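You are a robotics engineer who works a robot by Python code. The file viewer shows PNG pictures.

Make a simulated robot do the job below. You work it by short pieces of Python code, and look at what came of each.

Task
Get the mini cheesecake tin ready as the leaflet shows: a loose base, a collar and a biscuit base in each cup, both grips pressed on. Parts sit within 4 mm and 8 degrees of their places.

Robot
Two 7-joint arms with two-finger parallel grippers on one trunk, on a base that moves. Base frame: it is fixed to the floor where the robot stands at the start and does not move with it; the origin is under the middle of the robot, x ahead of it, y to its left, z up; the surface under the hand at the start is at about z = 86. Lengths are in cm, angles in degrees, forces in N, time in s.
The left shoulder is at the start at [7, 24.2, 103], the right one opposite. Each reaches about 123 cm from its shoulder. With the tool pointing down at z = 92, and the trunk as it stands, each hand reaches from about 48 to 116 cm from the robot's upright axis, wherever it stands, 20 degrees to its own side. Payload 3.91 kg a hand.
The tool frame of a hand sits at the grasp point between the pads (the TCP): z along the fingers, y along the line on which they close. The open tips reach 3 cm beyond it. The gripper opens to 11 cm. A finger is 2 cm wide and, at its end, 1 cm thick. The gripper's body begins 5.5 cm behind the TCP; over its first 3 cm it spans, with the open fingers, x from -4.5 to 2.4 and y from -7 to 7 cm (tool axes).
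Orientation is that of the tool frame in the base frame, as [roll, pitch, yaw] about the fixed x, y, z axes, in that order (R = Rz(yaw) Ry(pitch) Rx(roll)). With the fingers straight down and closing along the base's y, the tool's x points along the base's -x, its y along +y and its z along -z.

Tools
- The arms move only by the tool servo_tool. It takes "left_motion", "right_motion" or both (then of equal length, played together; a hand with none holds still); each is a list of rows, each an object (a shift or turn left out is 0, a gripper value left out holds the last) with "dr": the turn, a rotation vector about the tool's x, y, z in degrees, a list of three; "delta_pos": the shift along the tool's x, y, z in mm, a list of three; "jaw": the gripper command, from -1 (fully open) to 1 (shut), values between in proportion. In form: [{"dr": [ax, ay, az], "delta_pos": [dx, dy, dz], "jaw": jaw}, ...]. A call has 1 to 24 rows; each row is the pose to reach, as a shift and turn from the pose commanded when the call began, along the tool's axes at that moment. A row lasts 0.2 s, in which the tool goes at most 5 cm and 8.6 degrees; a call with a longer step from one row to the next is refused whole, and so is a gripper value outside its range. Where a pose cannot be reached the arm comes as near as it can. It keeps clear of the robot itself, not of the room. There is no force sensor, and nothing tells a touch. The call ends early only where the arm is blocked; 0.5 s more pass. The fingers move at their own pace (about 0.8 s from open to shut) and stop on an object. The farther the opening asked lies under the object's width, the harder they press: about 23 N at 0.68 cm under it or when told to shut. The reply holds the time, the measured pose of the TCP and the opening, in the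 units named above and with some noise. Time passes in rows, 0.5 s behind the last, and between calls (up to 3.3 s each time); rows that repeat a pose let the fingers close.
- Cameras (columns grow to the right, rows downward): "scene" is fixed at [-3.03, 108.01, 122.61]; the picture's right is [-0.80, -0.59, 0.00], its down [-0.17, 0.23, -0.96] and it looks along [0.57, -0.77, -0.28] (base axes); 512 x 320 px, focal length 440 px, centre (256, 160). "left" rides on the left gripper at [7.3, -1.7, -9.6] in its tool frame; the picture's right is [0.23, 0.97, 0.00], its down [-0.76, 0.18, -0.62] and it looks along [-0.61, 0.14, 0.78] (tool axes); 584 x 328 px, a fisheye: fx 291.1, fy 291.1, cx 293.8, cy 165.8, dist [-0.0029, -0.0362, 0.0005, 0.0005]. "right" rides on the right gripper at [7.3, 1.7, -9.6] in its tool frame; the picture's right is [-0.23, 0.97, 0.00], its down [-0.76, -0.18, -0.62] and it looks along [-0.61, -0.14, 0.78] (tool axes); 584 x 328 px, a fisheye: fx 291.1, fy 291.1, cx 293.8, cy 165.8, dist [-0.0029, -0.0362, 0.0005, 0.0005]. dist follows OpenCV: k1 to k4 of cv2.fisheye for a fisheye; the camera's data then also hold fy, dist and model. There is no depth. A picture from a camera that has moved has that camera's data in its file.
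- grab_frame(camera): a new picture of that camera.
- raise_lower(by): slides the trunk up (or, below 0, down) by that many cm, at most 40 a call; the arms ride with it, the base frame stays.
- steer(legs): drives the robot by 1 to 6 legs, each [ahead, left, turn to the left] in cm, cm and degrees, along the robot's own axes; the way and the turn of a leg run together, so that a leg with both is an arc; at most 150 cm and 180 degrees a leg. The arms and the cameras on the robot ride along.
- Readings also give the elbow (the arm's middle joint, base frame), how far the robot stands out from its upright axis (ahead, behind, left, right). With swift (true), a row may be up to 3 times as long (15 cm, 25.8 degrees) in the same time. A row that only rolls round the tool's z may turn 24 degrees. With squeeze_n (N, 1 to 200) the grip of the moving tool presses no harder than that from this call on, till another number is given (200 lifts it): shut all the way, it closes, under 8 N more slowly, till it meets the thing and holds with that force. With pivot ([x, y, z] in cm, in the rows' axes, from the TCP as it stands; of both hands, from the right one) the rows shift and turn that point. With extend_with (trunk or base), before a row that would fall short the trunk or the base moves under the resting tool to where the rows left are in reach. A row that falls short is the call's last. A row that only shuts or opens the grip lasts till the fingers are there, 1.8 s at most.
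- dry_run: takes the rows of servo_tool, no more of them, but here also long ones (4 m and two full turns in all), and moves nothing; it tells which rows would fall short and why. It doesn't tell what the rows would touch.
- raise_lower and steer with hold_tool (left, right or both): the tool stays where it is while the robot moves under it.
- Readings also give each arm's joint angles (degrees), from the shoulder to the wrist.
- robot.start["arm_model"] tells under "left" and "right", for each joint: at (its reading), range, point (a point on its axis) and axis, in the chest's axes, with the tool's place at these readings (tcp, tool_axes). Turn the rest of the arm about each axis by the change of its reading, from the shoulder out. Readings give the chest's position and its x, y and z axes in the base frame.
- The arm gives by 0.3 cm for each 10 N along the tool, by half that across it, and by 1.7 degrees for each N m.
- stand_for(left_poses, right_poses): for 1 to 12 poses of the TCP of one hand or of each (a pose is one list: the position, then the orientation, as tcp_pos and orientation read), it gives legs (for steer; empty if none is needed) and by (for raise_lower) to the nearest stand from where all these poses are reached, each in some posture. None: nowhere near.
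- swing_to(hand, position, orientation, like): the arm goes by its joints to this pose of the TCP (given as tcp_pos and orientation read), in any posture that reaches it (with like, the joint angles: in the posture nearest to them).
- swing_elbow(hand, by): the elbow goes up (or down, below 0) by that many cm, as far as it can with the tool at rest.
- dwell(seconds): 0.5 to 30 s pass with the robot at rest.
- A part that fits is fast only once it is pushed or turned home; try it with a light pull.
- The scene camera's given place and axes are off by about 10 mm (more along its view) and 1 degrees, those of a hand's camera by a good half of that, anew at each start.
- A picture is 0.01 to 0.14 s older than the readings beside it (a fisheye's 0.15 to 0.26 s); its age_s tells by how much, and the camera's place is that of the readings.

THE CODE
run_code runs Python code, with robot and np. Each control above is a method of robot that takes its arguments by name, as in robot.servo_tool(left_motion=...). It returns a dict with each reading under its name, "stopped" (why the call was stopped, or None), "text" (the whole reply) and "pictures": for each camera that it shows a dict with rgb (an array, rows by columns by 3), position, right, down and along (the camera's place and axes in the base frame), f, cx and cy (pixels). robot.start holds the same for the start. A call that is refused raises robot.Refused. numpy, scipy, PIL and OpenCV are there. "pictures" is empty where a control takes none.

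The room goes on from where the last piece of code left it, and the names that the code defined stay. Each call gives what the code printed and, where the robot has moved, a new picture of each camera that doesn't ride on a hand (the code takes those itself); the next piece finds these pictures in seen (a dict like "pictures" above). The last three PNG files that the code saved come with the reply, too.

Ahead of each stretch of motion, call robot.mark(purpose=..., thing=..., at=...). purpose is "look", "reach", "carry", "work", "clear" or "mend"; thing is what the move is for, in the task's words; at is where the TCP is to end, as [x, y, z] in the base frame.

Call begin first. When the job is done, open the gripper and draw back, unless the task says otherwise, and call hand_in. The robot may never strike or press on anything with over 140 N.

Request:
begin()

```text
The code runs in /workdir/runs/start0.
time_s: 0.0
left_tcp_pos: [58.55, 45.26, 117.83]
left_orientation: [-180.0, 0.0, 180.0]
left_opening: 10.98
left_joint angles: [-5.4, 123.8, 23.7, 111.8, 127.1, -91.0, 31.1]
left_elbow: [13.22, 68.32, 134.04]
right_tcp_pos: [62.68, -12.94, 121.52]
right_orientation: [-179.9, 0.1, -179.9]
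right_opening: 11.0
right_joint angles: [108.5, 39.1, -69.1, 107.5, -64.7, 115.2, -103.2]
right_elbow: [48.4, -55.73, 118.19]
trunk travel left (down, up): [-47.5, 46.5]
robot x, y, heading: [0.33, -0.21, -0.2]
stands out: [68.3, 27.0, 78.6, 64.5]
chest position: [0.83, 0.08, 102.9]
chest axes: [[1.0, 0.0, -0.0075], [0.0, 1.0, -0.0017], [0.0075, 0.0017, 1.0]]
at 0 s; pictures: scene
```

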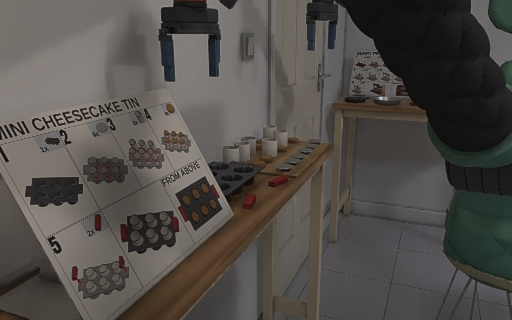

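```python
from PIL import Image
import cv2, json
print(robot.start.keys())
print(robot.start['arm_model'])
def save(p,name,scale=2):
    im=Image.fromarray(p['rgb']); im=im.resize((im.width*scale,im.height*scale),Image.LANCZOS); im.save(name)
P={}
for c in ['scene','left','right']:
    r=robot.grab_frame(camera=c)
    p=r['pictures'][c]; P[c]=p
    print(c,{k:v for k,v in p.items() if k!='rgb'})
    save(p,c+'.png',3 if c=='scene' else 2)
```

```text
dict_keys(['stopped', 'text', 'time_s', 'left_tcp_pos', 'left_orientation', 'left_opening', 'left_joint angles', 'left_elbow', 'right_tcp_pos', 'right_orientation', 'right_opening', 'right_joint angles', 'right_elbow', 'trunk travel left (down, up)', 'robot x, y, heading', 'stands out', 'chest position', 'chest axes', 'pictures', 'arm_model'])
{'left': {'at': [-5.37, 123.84, 23.69, 111.83, 127.08, -90.99, 31.14], 'range': [[-66.0, 170.0], [-23.0, 147.0], [-147.0, 147.0], [2.0, 144.0], [-164.0, 164.0], [-115.0, 115.0], [-172.0, 172.0]], 'point': [[6.23, 15.41, 0.15], [6.23, 24.08, 0.16], [7.0, 37.54, 9.18], [12.31, 68.11, 31.18], [27.45, 62.41, 33.9], [56.5, 44.87, 34.87], [56.58, 44.89, 29.37]], 'axis': [[0.0, -1.0, -0.0017], [0.9963, 0.0002, -0.086], [-0.0479, -0.8297, -0.5562], [0.3349, 0.5112, -0.7915], [-0.8558, 0.5166, -0.0284], [-0.5165, -0.8562, -0.0099], [-0.0146, -0.0027, 0.9999]], 'slides': [False, False, False, False, False, False, False], 'tcp': [56.77, 44.93, 15.87], 'tool_axes': [[-0.9999, -0.0006, -0.0146], [-0.0006, 1.0, 0.0027], [0.0146, 0.0027, -0.9999]]}, 'right': {'at': [108.48, 39.11, -69.11, 107.46, -64.7, 115.16, -103.24], 'range': [[-66.0, 170.0], [-23.0, 147.0], [-147.0, 147.0], [2.0, 144.0], [-164.0, 164.0], [-115.0, 115.0], [-172.0, 172.0]], 'point': [[6.23, -15.76, 0.09], [6.23, -24.42, 0.08], [18.14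, -34.67, 4.14], [47.57, -55.87, 15.59], [53.87, -43.24, 23.93], [60.71, -13.37, 38.53], [60.79, -13.36, 33.03]], 'axis': [[0.0, -1.0, -0.0017], [0.3241, 0.0016, -0.946], [0.7341, -0.6312, 0.2504], [-0.5156, -0.2781, 0.8105], [0.2013, 0.8801, 0.43], [-0.9733, 0.2291, -0.0132], [0.0141, 0.0022, -0.9999]], 'slides': [False, False, False, False, False, False, False], 'tcp': [60.98, -13.33, 19.53], 'tool_axes': [[-0.9999, 0.0, -0.0141], [0.0, 1.0, 0.0022], [0.0141, 0.0022, -0.9999]]}}
scene {'position': array([ -3.03, 108.01, 122.61]), 'right': array([-0.8044, -0.594 ,  0.    ]), 'down': array([-0.1662,  0.225 , -0.9601]), 'along': array([ 0.5703, -0.7723, -0.2797]), 'f': 439.6, 'cx': 256.0, 'cy': 160.0, 'age_s': 0.122}
left {'position': array([ 51.36,  43.67, 127.26]), 'right': array([-0.2275,  0.9738, -0.0018]), 'down': array([0.7614, 0.1791, 0.623 ]), 'along': array([ 0.6069,  0.1403, -0.7823]), 'f': 291.1, 'cx': 293.8, 'cy': 165.8, 'fy': 291.1, 'dist': array([-0.0029, -0.0362,  0.0005,  0.0005]), 'model': 'fisheye', 'age_s': 0.225}
right {'position': array([ 55.59, -11.36, 131.12]), 'right': array([ 2.279e-01,  9.736e-01, -1.000e-04]), 'down': array([ 0.7614, -0.1783,  0.6233]), 'along': array([ 0.6068, -0.1422, -0.782 ]), 'f': 291.1, 'cx': 293.8, 'cy': 165.8, 'fy': 291.1, 'dist': array([-0.0029, -0.0362,  0.0005,  0.0005]), 'model': 'fisheye', 'age_s': 0.192}
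at 0 s; pictures: scene.png, left.png, right.png
```

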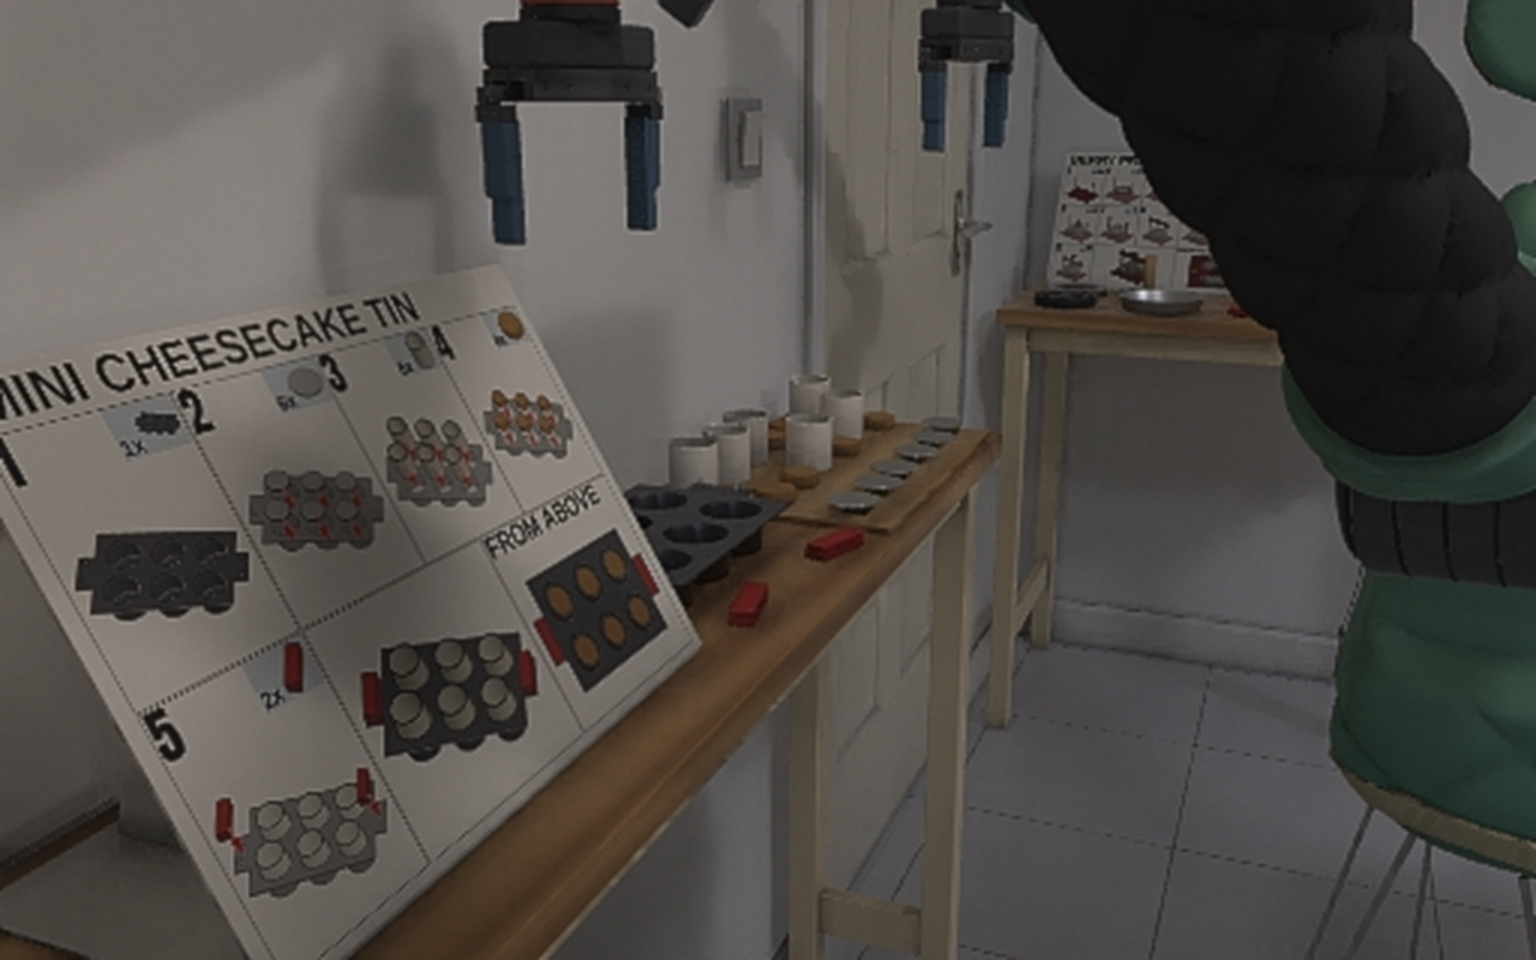

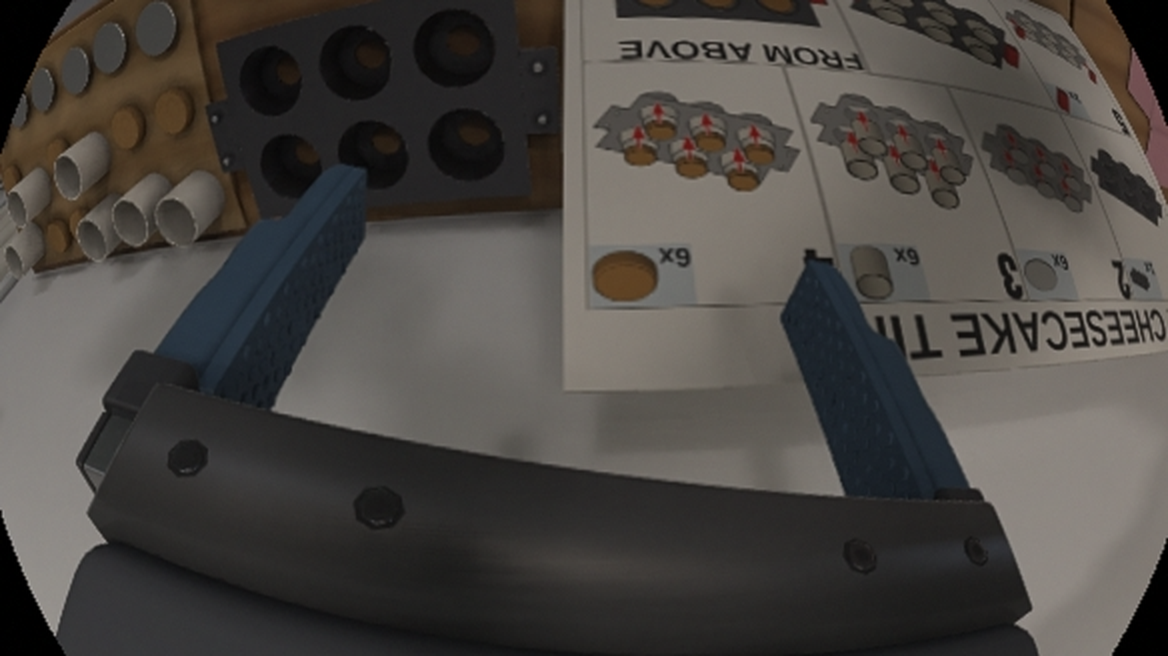

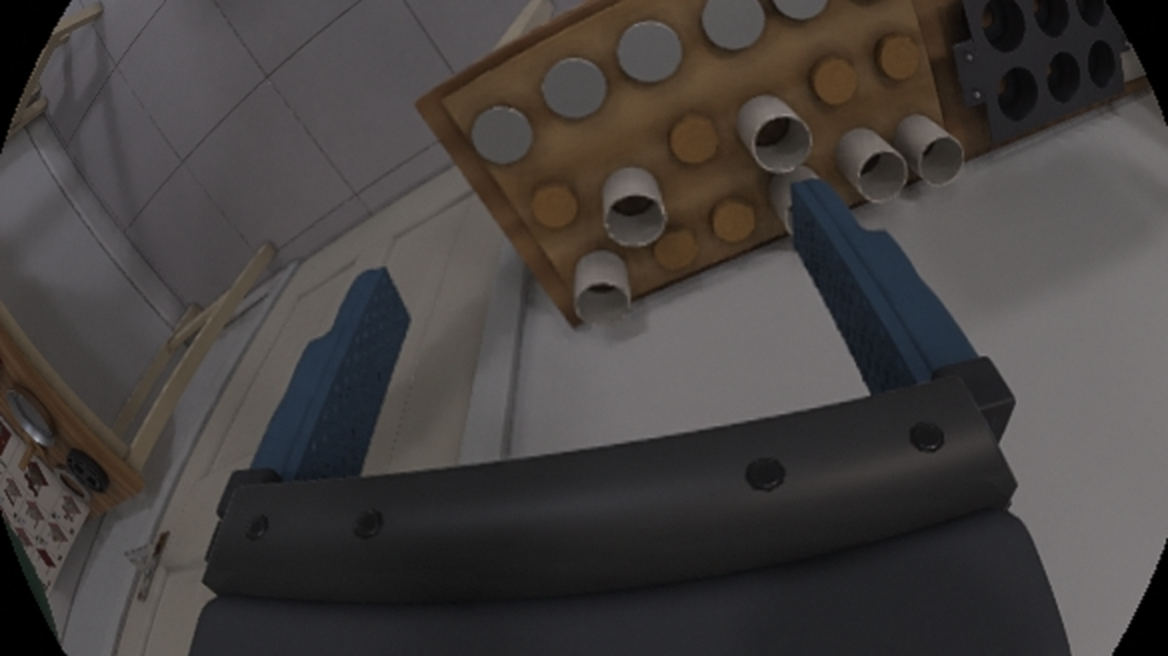

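```python
def crop(p,box,name,scale=6,rot=False,gain=1.0):
    a=np.clip(p['rgb'].astype(float)*gain,0,255).astype(np.uint8)
    im=Image.fromarray(a).crop(box); im=im.resize((im.width*scale,im.height*scale),Image.BICUBIC)
    if rot: im=im.rotate(180)
    im.save(name)
def avg(c,n=8):
    ps=[robot.grab_frame(camera=c)['pictures'][c] for i in range(n)]
    p=dict(ps[-1]); p['rgb']=np.mean([q['rgb'].astype(float) for q in ps],0).round().astype(np.uint8)
    return p
for c in P: P[c]=avg(c)
crop(P['scene'],(0,80,240,320),'a.png',6,gain=1.6)
crop(P['left'],(280,0,584,200),'b.png',5,rot=True,gain=1.6)
crop(P['scene'],(190,110,350,220),'c.png',9,gain=1.6)
```

```text
at 0 s; pictures: a.png, b.png, c.png
```

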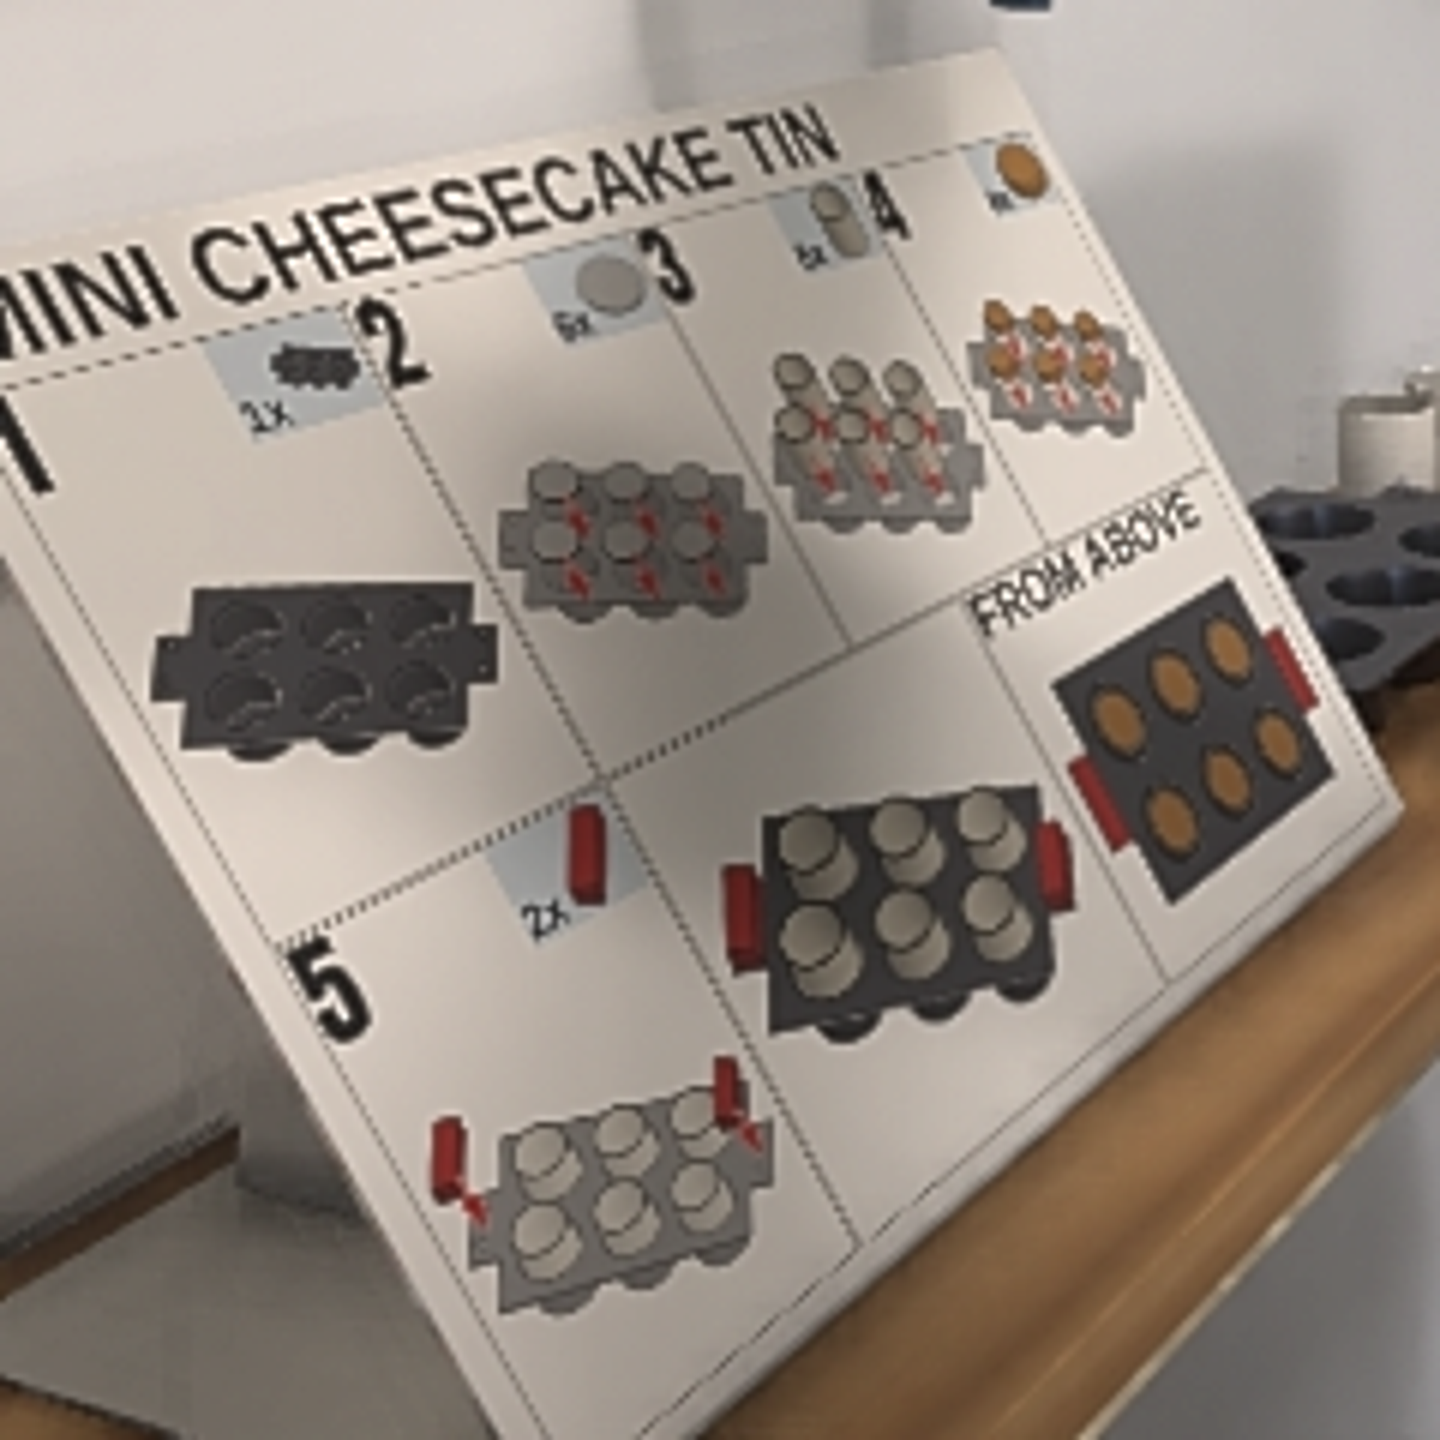

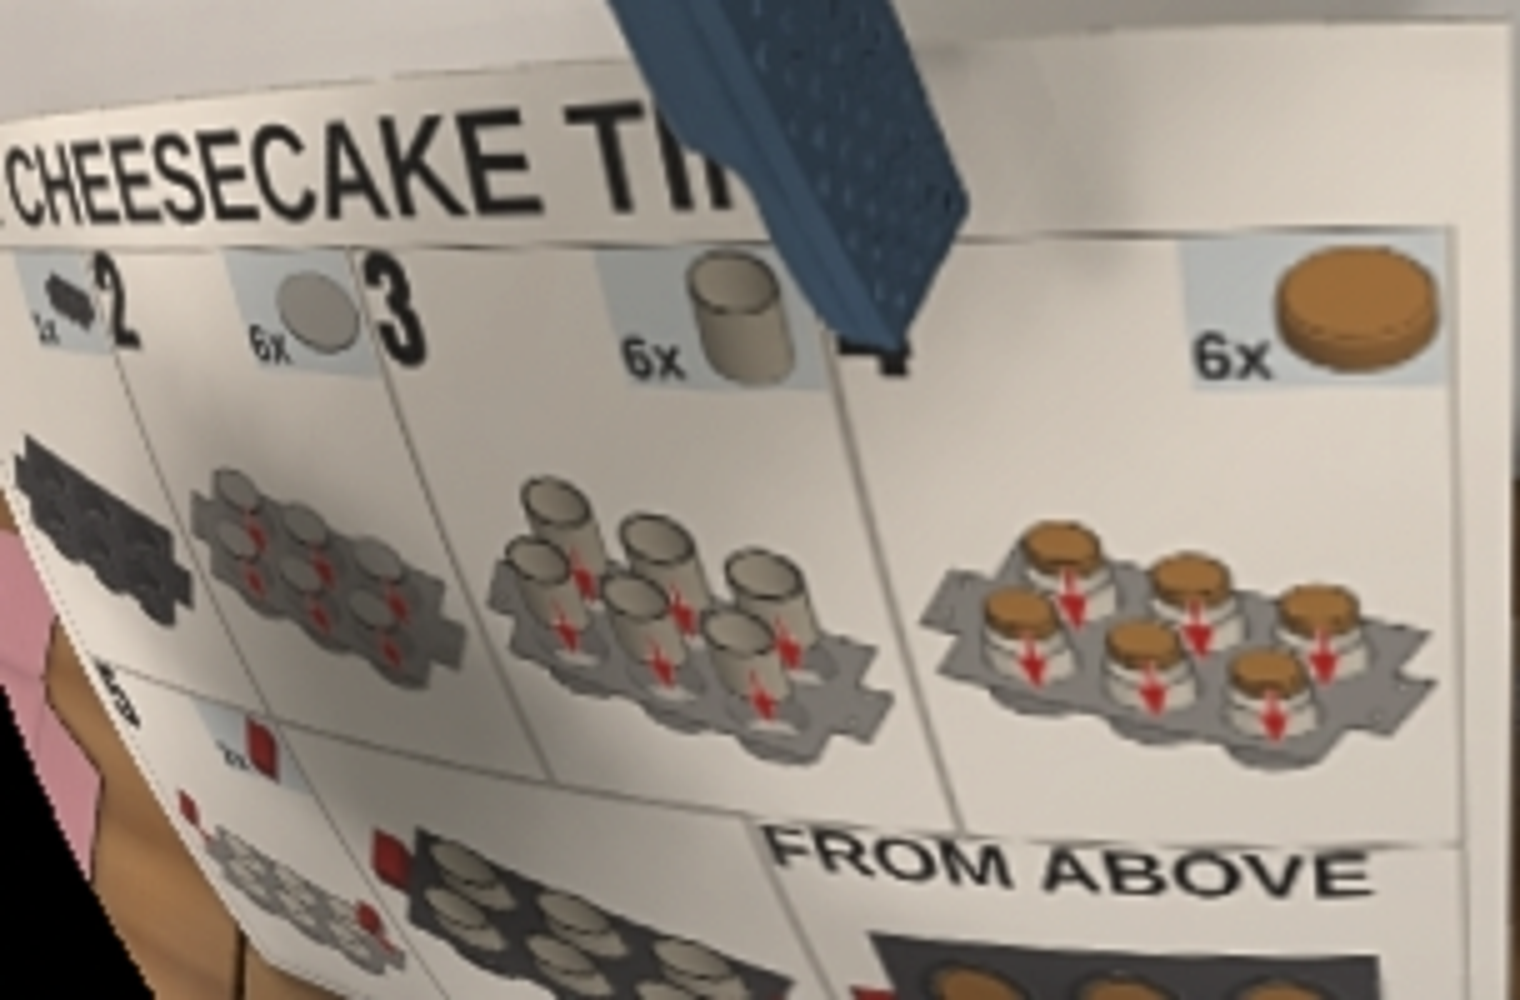

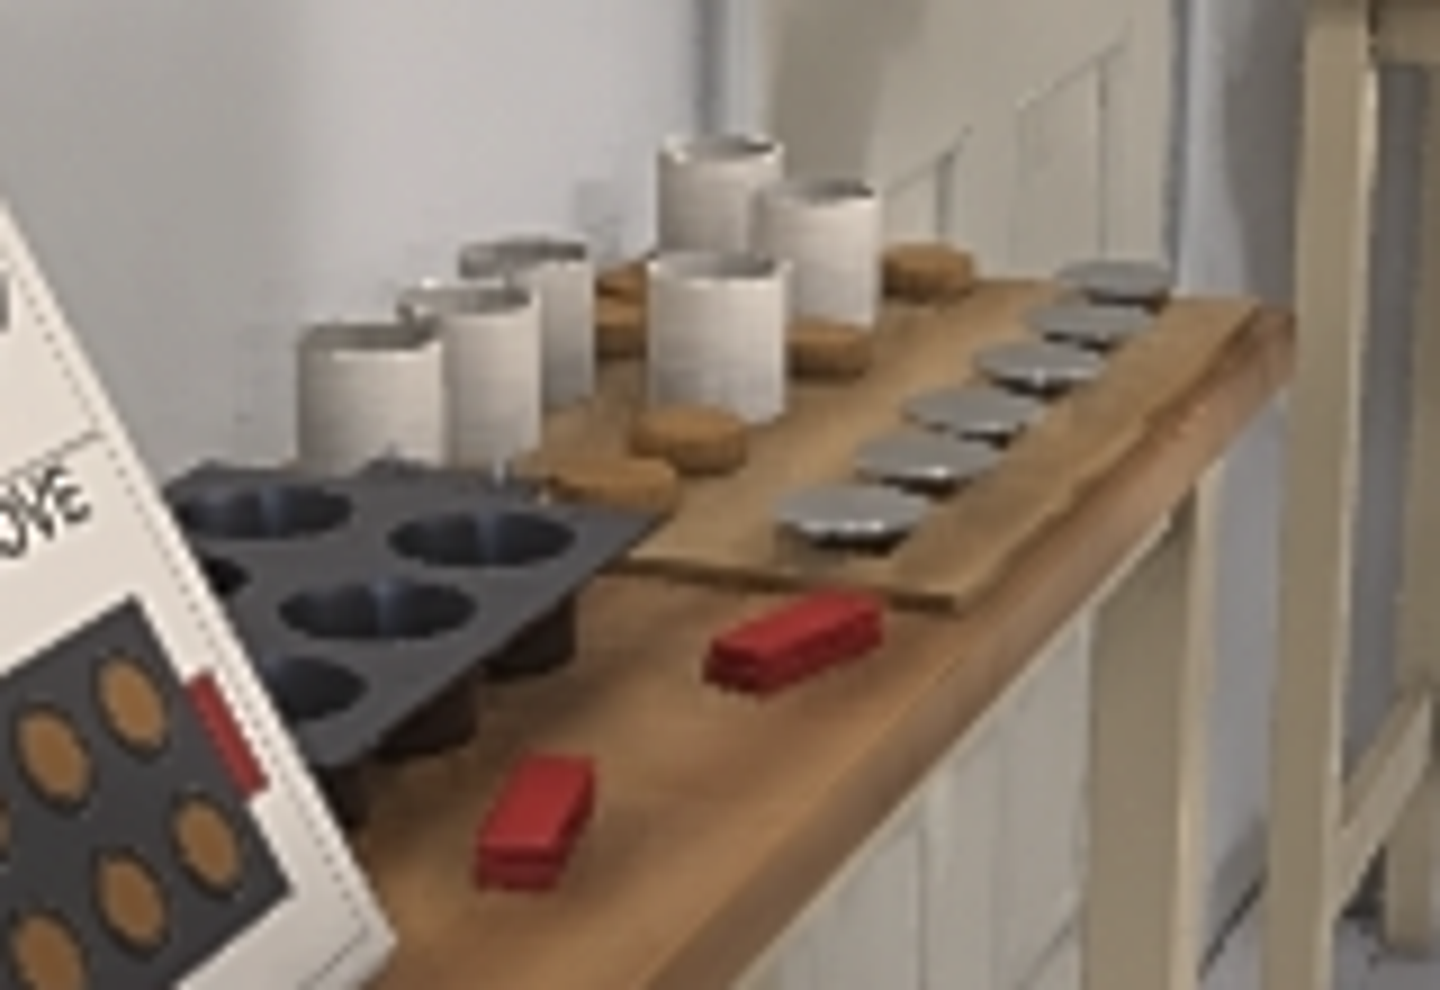

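```python
from scipy.spatial.transform import Rotation as Rot
from PIL import ImageDraw
def camR(p):
    R=np.stack([p['right'],p['down'],p['along']],1).astype(float)
    U,S,Vt=np.linalg.svd(R); return U@Vt
def proj(p,X):
    X=np.asarray(X,float); c=(X-p['position'])@camR(p)
    if p.get('model')=='fisheye':
        r=np.hypot(c[...,0],c[...,1])+1e-12; th=np.arctan2(r,c[...,2]); k=p['dist']
        td=th*(1+k[0]*th**2+k[1]*th**4+k[2]*th**6+k[3]*th**8)
        return np.stack([p['cx']+p['f']*td*c[...,0]/r,p['cy']+p['fy']*td*c[...,1]/r],-1)
    return np.stack([p['cx']+p['f']*c[...,0]/c[...,2],p['cy']+p['f']*c[...,1]/c[...,2]],-1)
def ray(p,uv):
    uv=np.asarray(uv,float); x=(uv[...,0]-p['cx'])/p['f']; y=(uv[...,1]-p['cy'])/p.get('fy',p['f'])
    if p.get('model')=='fisheye':
        td=np.hypot(x,y)+1e-12; th=td.copy(); k=p['dist']
        for i in range(20):
            f=th*(1+k[0]*th**2+k[1]*th**4+k[2]*th**6+k[3]*th**8)-td
            df=1+3*k[0]*th**2+5*k[1]*th**4+7*k[2]*th**6+9*k[3]*th**8
            th=th-f/df
        c=np.stack([np.sin(th)*x/td,np.sin(th)*y/td,np.cos(th)],-1)
    else:
        c=np.stack([x,y,np.ones_like(x)],-1); c/=np.linalg.norm(c,axis=-1,keepdims=True)
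    return c@camR(p).T
def onz(p,uv,z):
    d=ray(p,uv); t=(z-p['position'][2])/d[...,2]; return p['position']+d*t[...,None]
def tri(obs):
    A=np.zeros((3,3)); b=np.zeros(3)
    for p,uv in obs:
        d=ray(p,uv); M=np.eye(3)-np.outer(d,d); A+=M; b+=M@p['position']
    X=np.linalg.solve(A,b)
    return X,[np.round(proj(p,X)-uv,1) for p,uv in obs]
def ortho(p,z,xr,yr,s=20,gain=1.5,grid=5,name=None,marks=()):
    # up = +x, left = +y
    H=int((xr[1]-xr[0])*s); W=int((yr[1]-yr[0])*s)
    xs=xr[1]-(np.arange(H)+.5)/s; ys=yr[1]-(np.arange(W)+.5)/s
    X=np.stack([np.repeat(xs[:,None],W,1),np.repeat(ys[None],H,0),np.full((H,W),z)],-1)
    uv=proj(p,X).astype(np.float32)
    a=cv2.remap(p['rgb'],uv[...,0],uv[...,1],cv2.INTER_CUBIC)
    a=np.clip(a.astype(float)*gain,0,255).astype(np.uint8)
    im=Image.fromarray(a); d=ImageDraw.Draw(im)
    if grid:
        for x in np.arange(np.ceil(xr[0]/grid)*grid,xr[1],grid):
            d.text((2,(xr[1]-x)*s),'%g'%x,fill=(255,255,0))
            for y in np.arange(np.ceil(yr[0]/grid)*grid,yr[1],grid):
                u=(yr[1]-y)*s; v=(xr[1]-x)*s
                d.line([u-3,v,u+3,v],fill=(0,255,255)); d.line([u,v-3,u,v+3],fill=(0,255,255))
        for y in np.arange(np.ceil(yr[0]/grid)*grid,yr[1],grid): d.text(((yr[1]-y)*s,2),'%g'%y,fill=(255,255,0))
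    for m in marks:
        u=(yr[1]-m[1])*s; v=(xr[1]-m[0])*s; r=m[2]*s
        d.ellipse([u-r,v-r,u+r,v+r],outline=(0,255,0))
    if name: im.save(name)
    return im
ortho(P['left'],86,(40,85),(-35,50),s=18,name='a.png')
ortho(P['right'],86,(40,85),(-35,50),s=18,name='b.png')
ortho(P['scene'],86,(40,85),(-35,50),s=18,name='c.png')
```

```text
at 0 s; pictures: a.png, b.png, c.png
```

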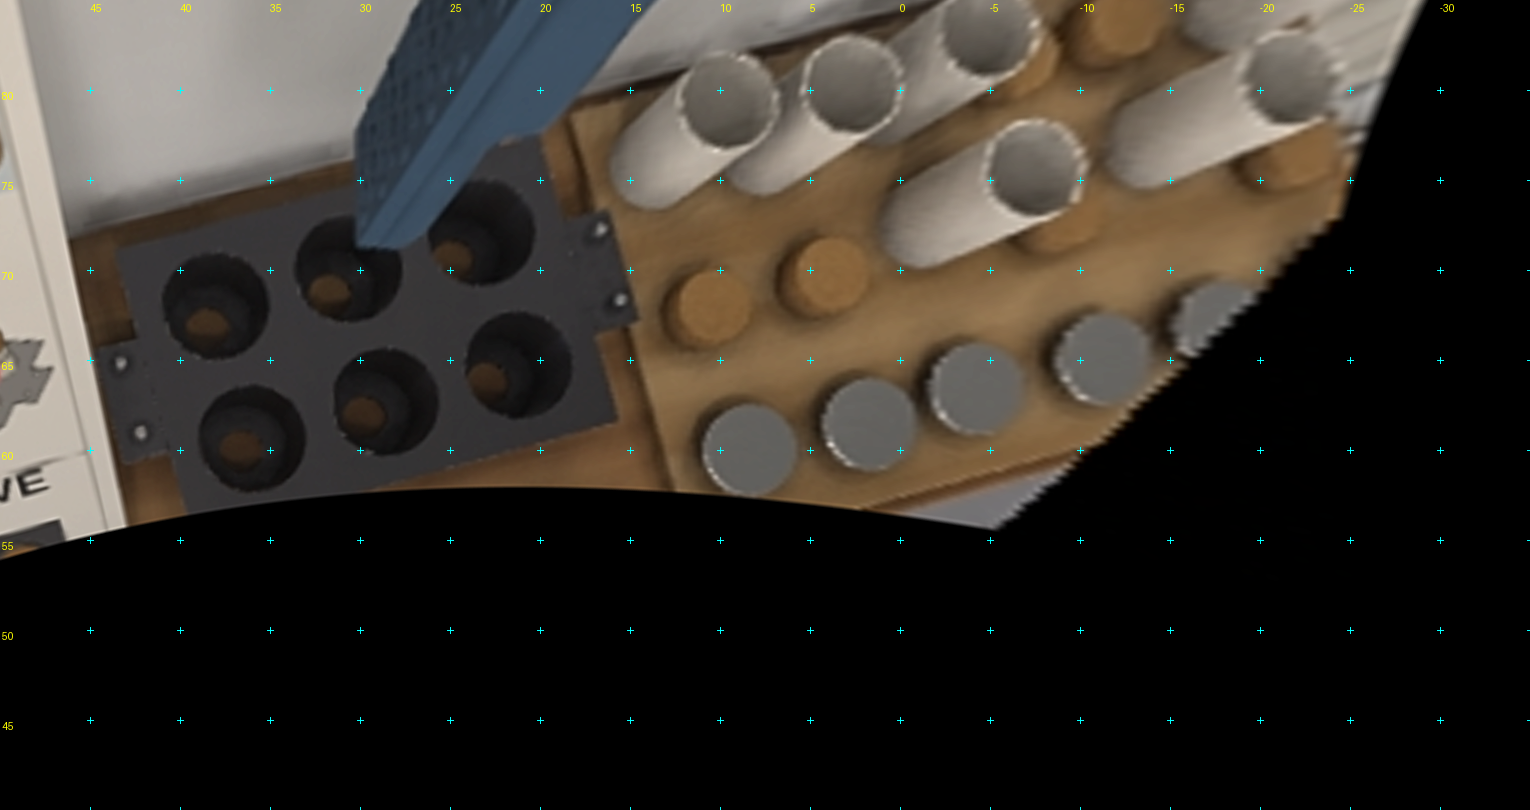

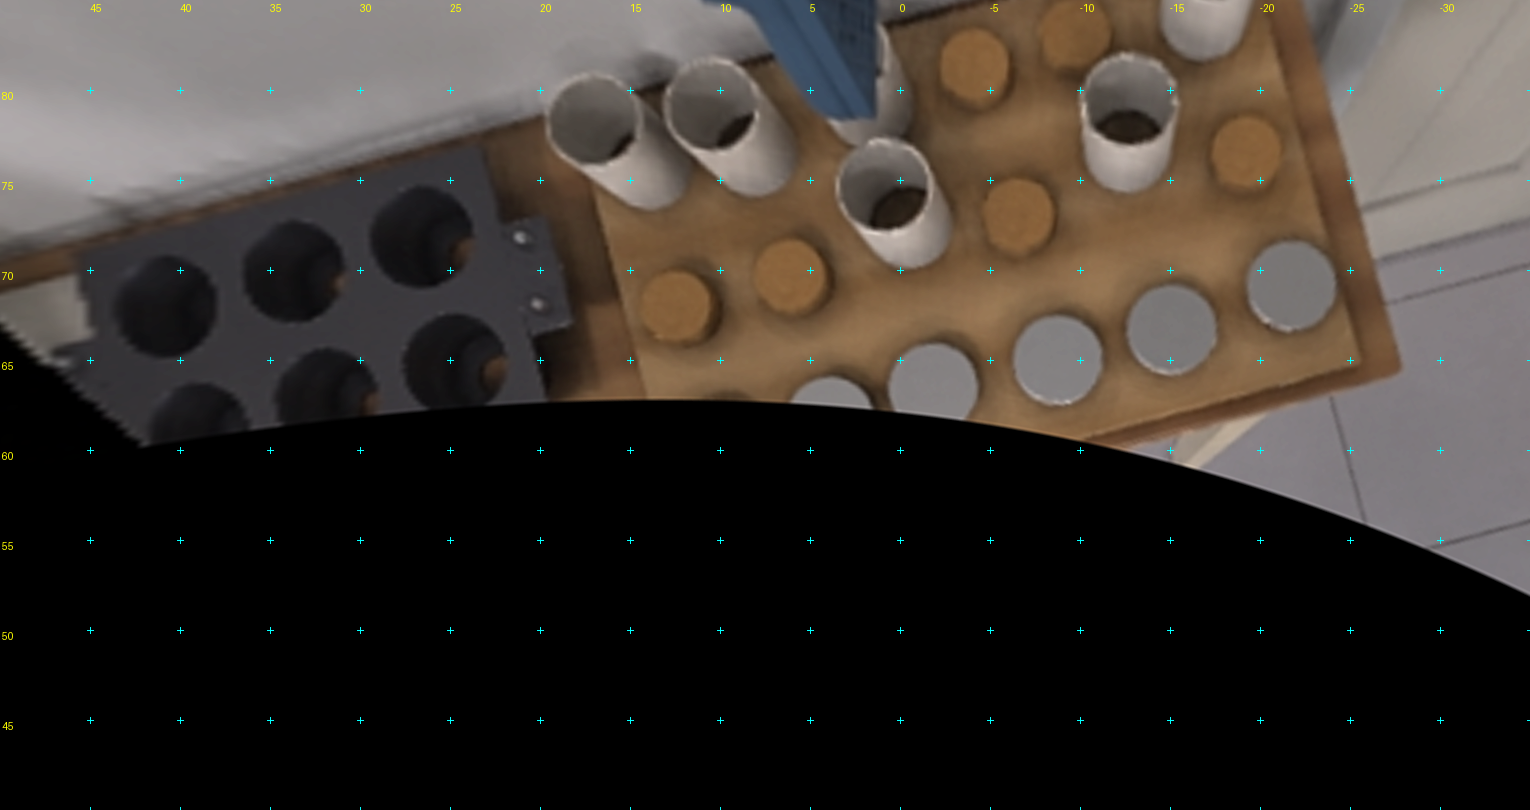

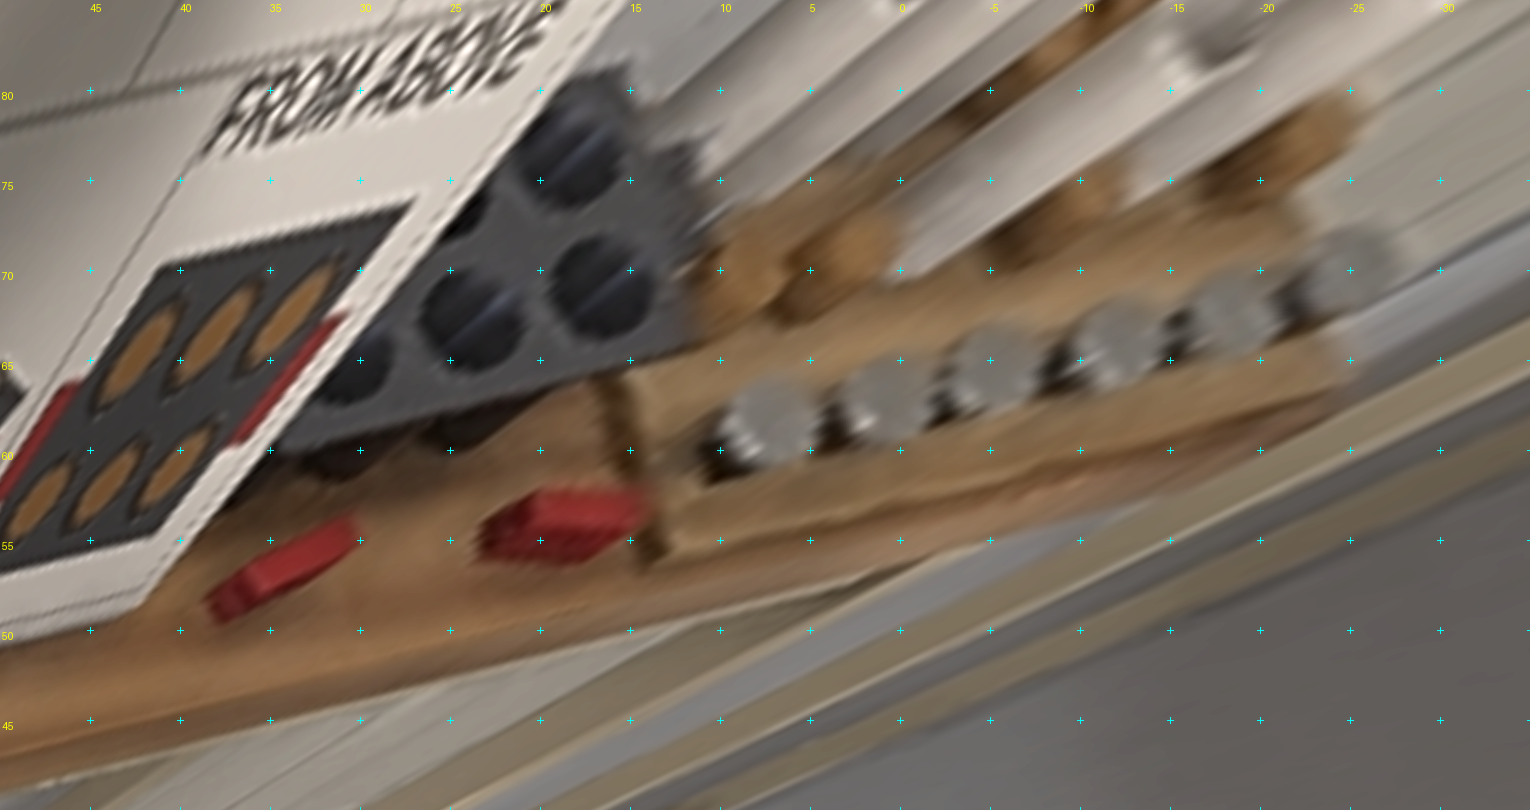

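```python
def crop(p,box,name,scale=6,gain=1.0,pts=(),gamma=1.0,ticks=10):
    a=np.clip(255*(p['rgb'].astype(float)*gain/255)**gamma,0,255).astype(np.uint8)
    im=Image.fromarray(a).crop(box); im=im.resize((im.width*scale,im.height*scale),Image.BICUBIC)
    d=ImageDraw.Draw(im)
    if ticks:
        for u in range(-(-box[0]//ticks)*ticks,box[2],ticks):
            x=(u-box[0]+.5)*scale; d.line([x,0,x,6],fill=(255,255,0)); d.text((x-8,7),str(u),fill=(255,255,0))
        for v in range(-(-box[1]//ticks)*ticks,box[3],ticks):
            y=(v-box[1]+.5)*scale; d.line([0,y,6,y],fill=(255,255,0)); d.text((8,y-5),str(v),fill=(255,255,0))
    for q in pts:
        x=(q[0]-box[0]+.5)*scale; y=(q[1]-box[1]+.5)*scale
        d.ellipse([x-1.2,y-1.2,x+1.2,y+1.2],fill=(0,255,0))
    im.save(name); return im
crop(P['left'],(90,0,290,125),'a.png',8,gain=1.5,gamma=.7)
crop(P['left'],(0,0,140,145),'b.png',8,gain=1.5)
crop(P['right'],(200,0,584,170),'c.png',4,gain=1.5)
```

```text
at 0 s; pictures: a.png, b.png, c.png
```

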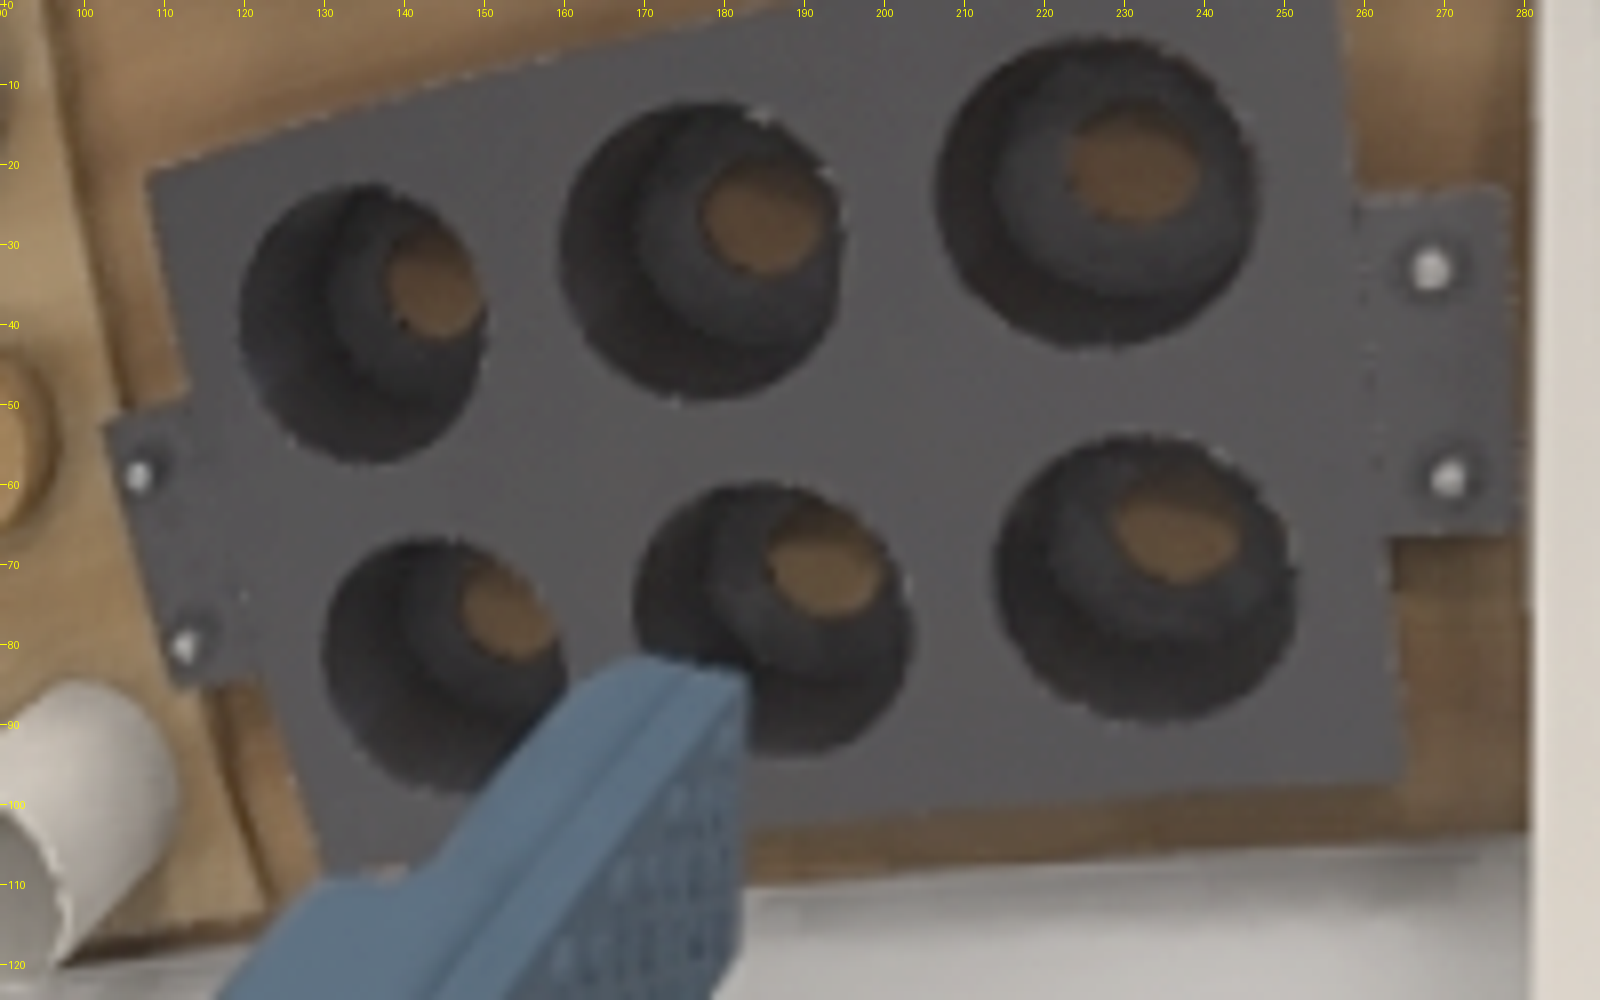

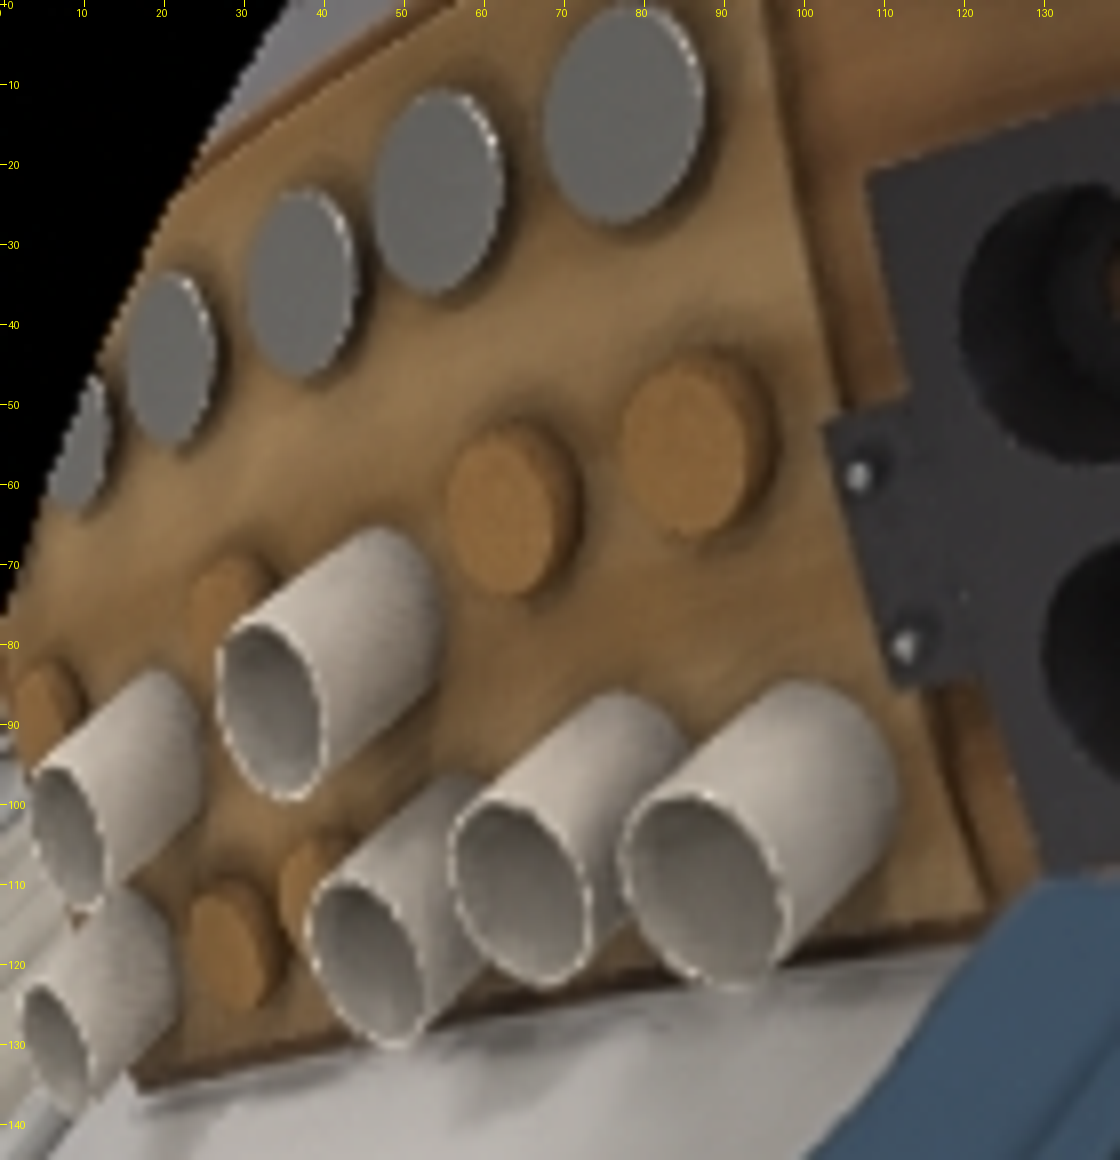

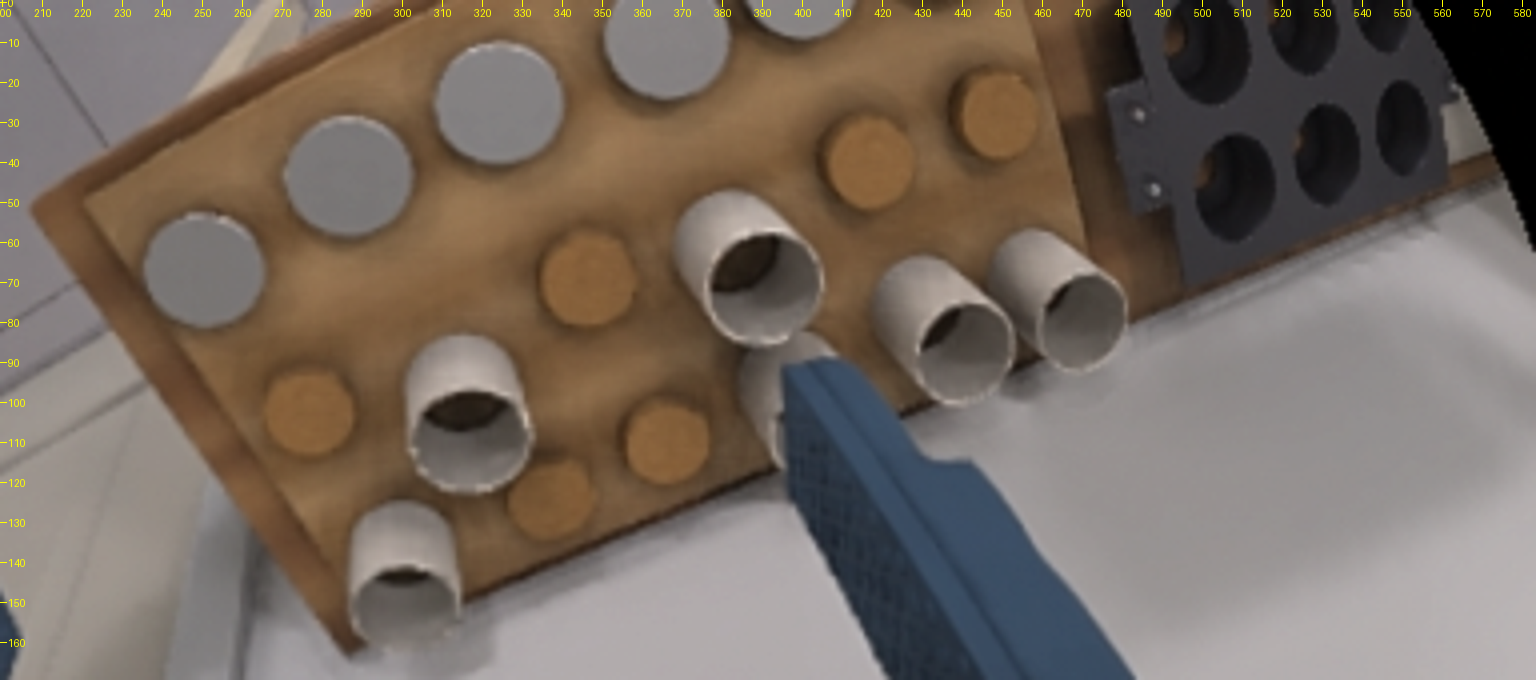

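```python
L,Rr,S=P['left'],P['right'],P['scene']
def show(n,obs):
    X,r=tri(obs); print(n,X.round(2),r); return X
show('pin1',[(L,(106.8,58.9)),(Rr,(484.3,28))])
show('pin2',[(L,(112.4,80.2)),(Rr,(488,46.8))])
show('B1',[(L,(85,56)),(Rr,(449.8,29))])
show('B2',[(L,(62,64)),(Rr,(417.3,41))])
show('D4',[(L,(20.8,44)),(Rr,(324,25))])
show('C1',[(L,(87.5,111)),(Rr,(470,80))])
show('C2',[(L,(64.5,111)),(Rr,(441,87.5))])
show('C3',[(L,(33.3,88.5)),(Rr,(390.3,71.5))])
show('cup',[(L,(134.7,40)),(Rr,(501.5,10.5))])
show('cup',[(L,(145,82.5)),(Rr,(508.3,46))])
show('tincorner',[(L,(129.7,109.3)),(Rr,(495.5,71))])
show('tablecorner',[(L,(17,136)),(Rr,(287,164))])
rs=[robot.grab_frame(camera='left') for i in range(10)]
print(rs[0].keys()); print(rs[0]['text'])
for r in rs: print(r['pictures']['left']['position'],r['pictures']['left']['along'],r.get('left_tcp_pos'),r.get('left_orientation'))
crop(P['left'],(60,70,220,220),'a.png',8,gain=1.7)
crop(P['left'],(370,110,510,260),'b.png',8,gain=1.7)
```

```text
pin1 [67.04 17.77 89.33] [array([-0. ,  0.6]), array([-0.1, -0.5])]
pin2 [70.6  18.69 89.24] [array([-0.,  0.]), array([-0., -0.])]
B1 [67.49 11.61 87.6 ] [array([-0.1,  0.8]), array([-0.2, -0.8])]
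B2 [69.12  5.4  87.68] [array([-0. ,  0.7]), array([-0.2, -0.7])]
D4 [64.47 -8.92 87.72] [array([-0. ,  0.4]), array([-0.2, -0.5])]
C1 [75.83 13.79 91.03] [array([ 0. , -0.6]), array([0.2, 0.6])]
C2 [76.42  7.95 91.24] [array([ 0. , -0.5]), array([0.2, 0.5])]
C3 [72.37 -0.67 91.45] [array([ 0. , -0.2]), array([0.1, 0.3])]
cup [63.93 22.62 88.52] [array([-0. ,  0.5]), array([-0.1, -0.5])]
cup [70.81 24.46 88.34] [array([-0. ,  0.2]), array([-0.1, -0.2])]
tincorner [75.84 21.39 88.47] [array([ 0.1, -0.9]), array([0.2, 0.8])]
tablecorner [ 90.13 -20.8   85.85] [array([ 0. , -0.5]), array([0.2, 0.6])]
dict_keys(['stopped', 'text', 'taken', 'pictures'])
taken
[ 51.36  43.67 127.26] [ 0.6069  0.1403 -0.7823] None None
[ 51.36  43.67 127.26] [ 0.6069  0.1403 -0.7823] None None
[ 51.36  43.67 127.26] [ 0.6069  0.1403 -0.7823] None None
[ 51.36  43.67 127.26] [ 0.6069  0.1403 -0.7823] None None
[ 51.36  43.67 127.26] [ 0.6069  0.1403 -0.7823] None None
[ 51.36  43.67 127.26] [ 0.6069  0.1403 -0.7823] None None
[ 51.36  43.67 127.26] [ 0.6069  0.1403 -0.7823] None None
[ 51.36  43.67 127.26] [ 0.6069  0.1403 -0.7823] None None
[ 51.36  43.67 127.26] [ 0.6069  0.1403 -0.7823] None None
[ 51.36  43.67 127.26] [ 0.6069  0.1403 -0.7823] None None
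at 0 s; pictures: a.png, b.png
```

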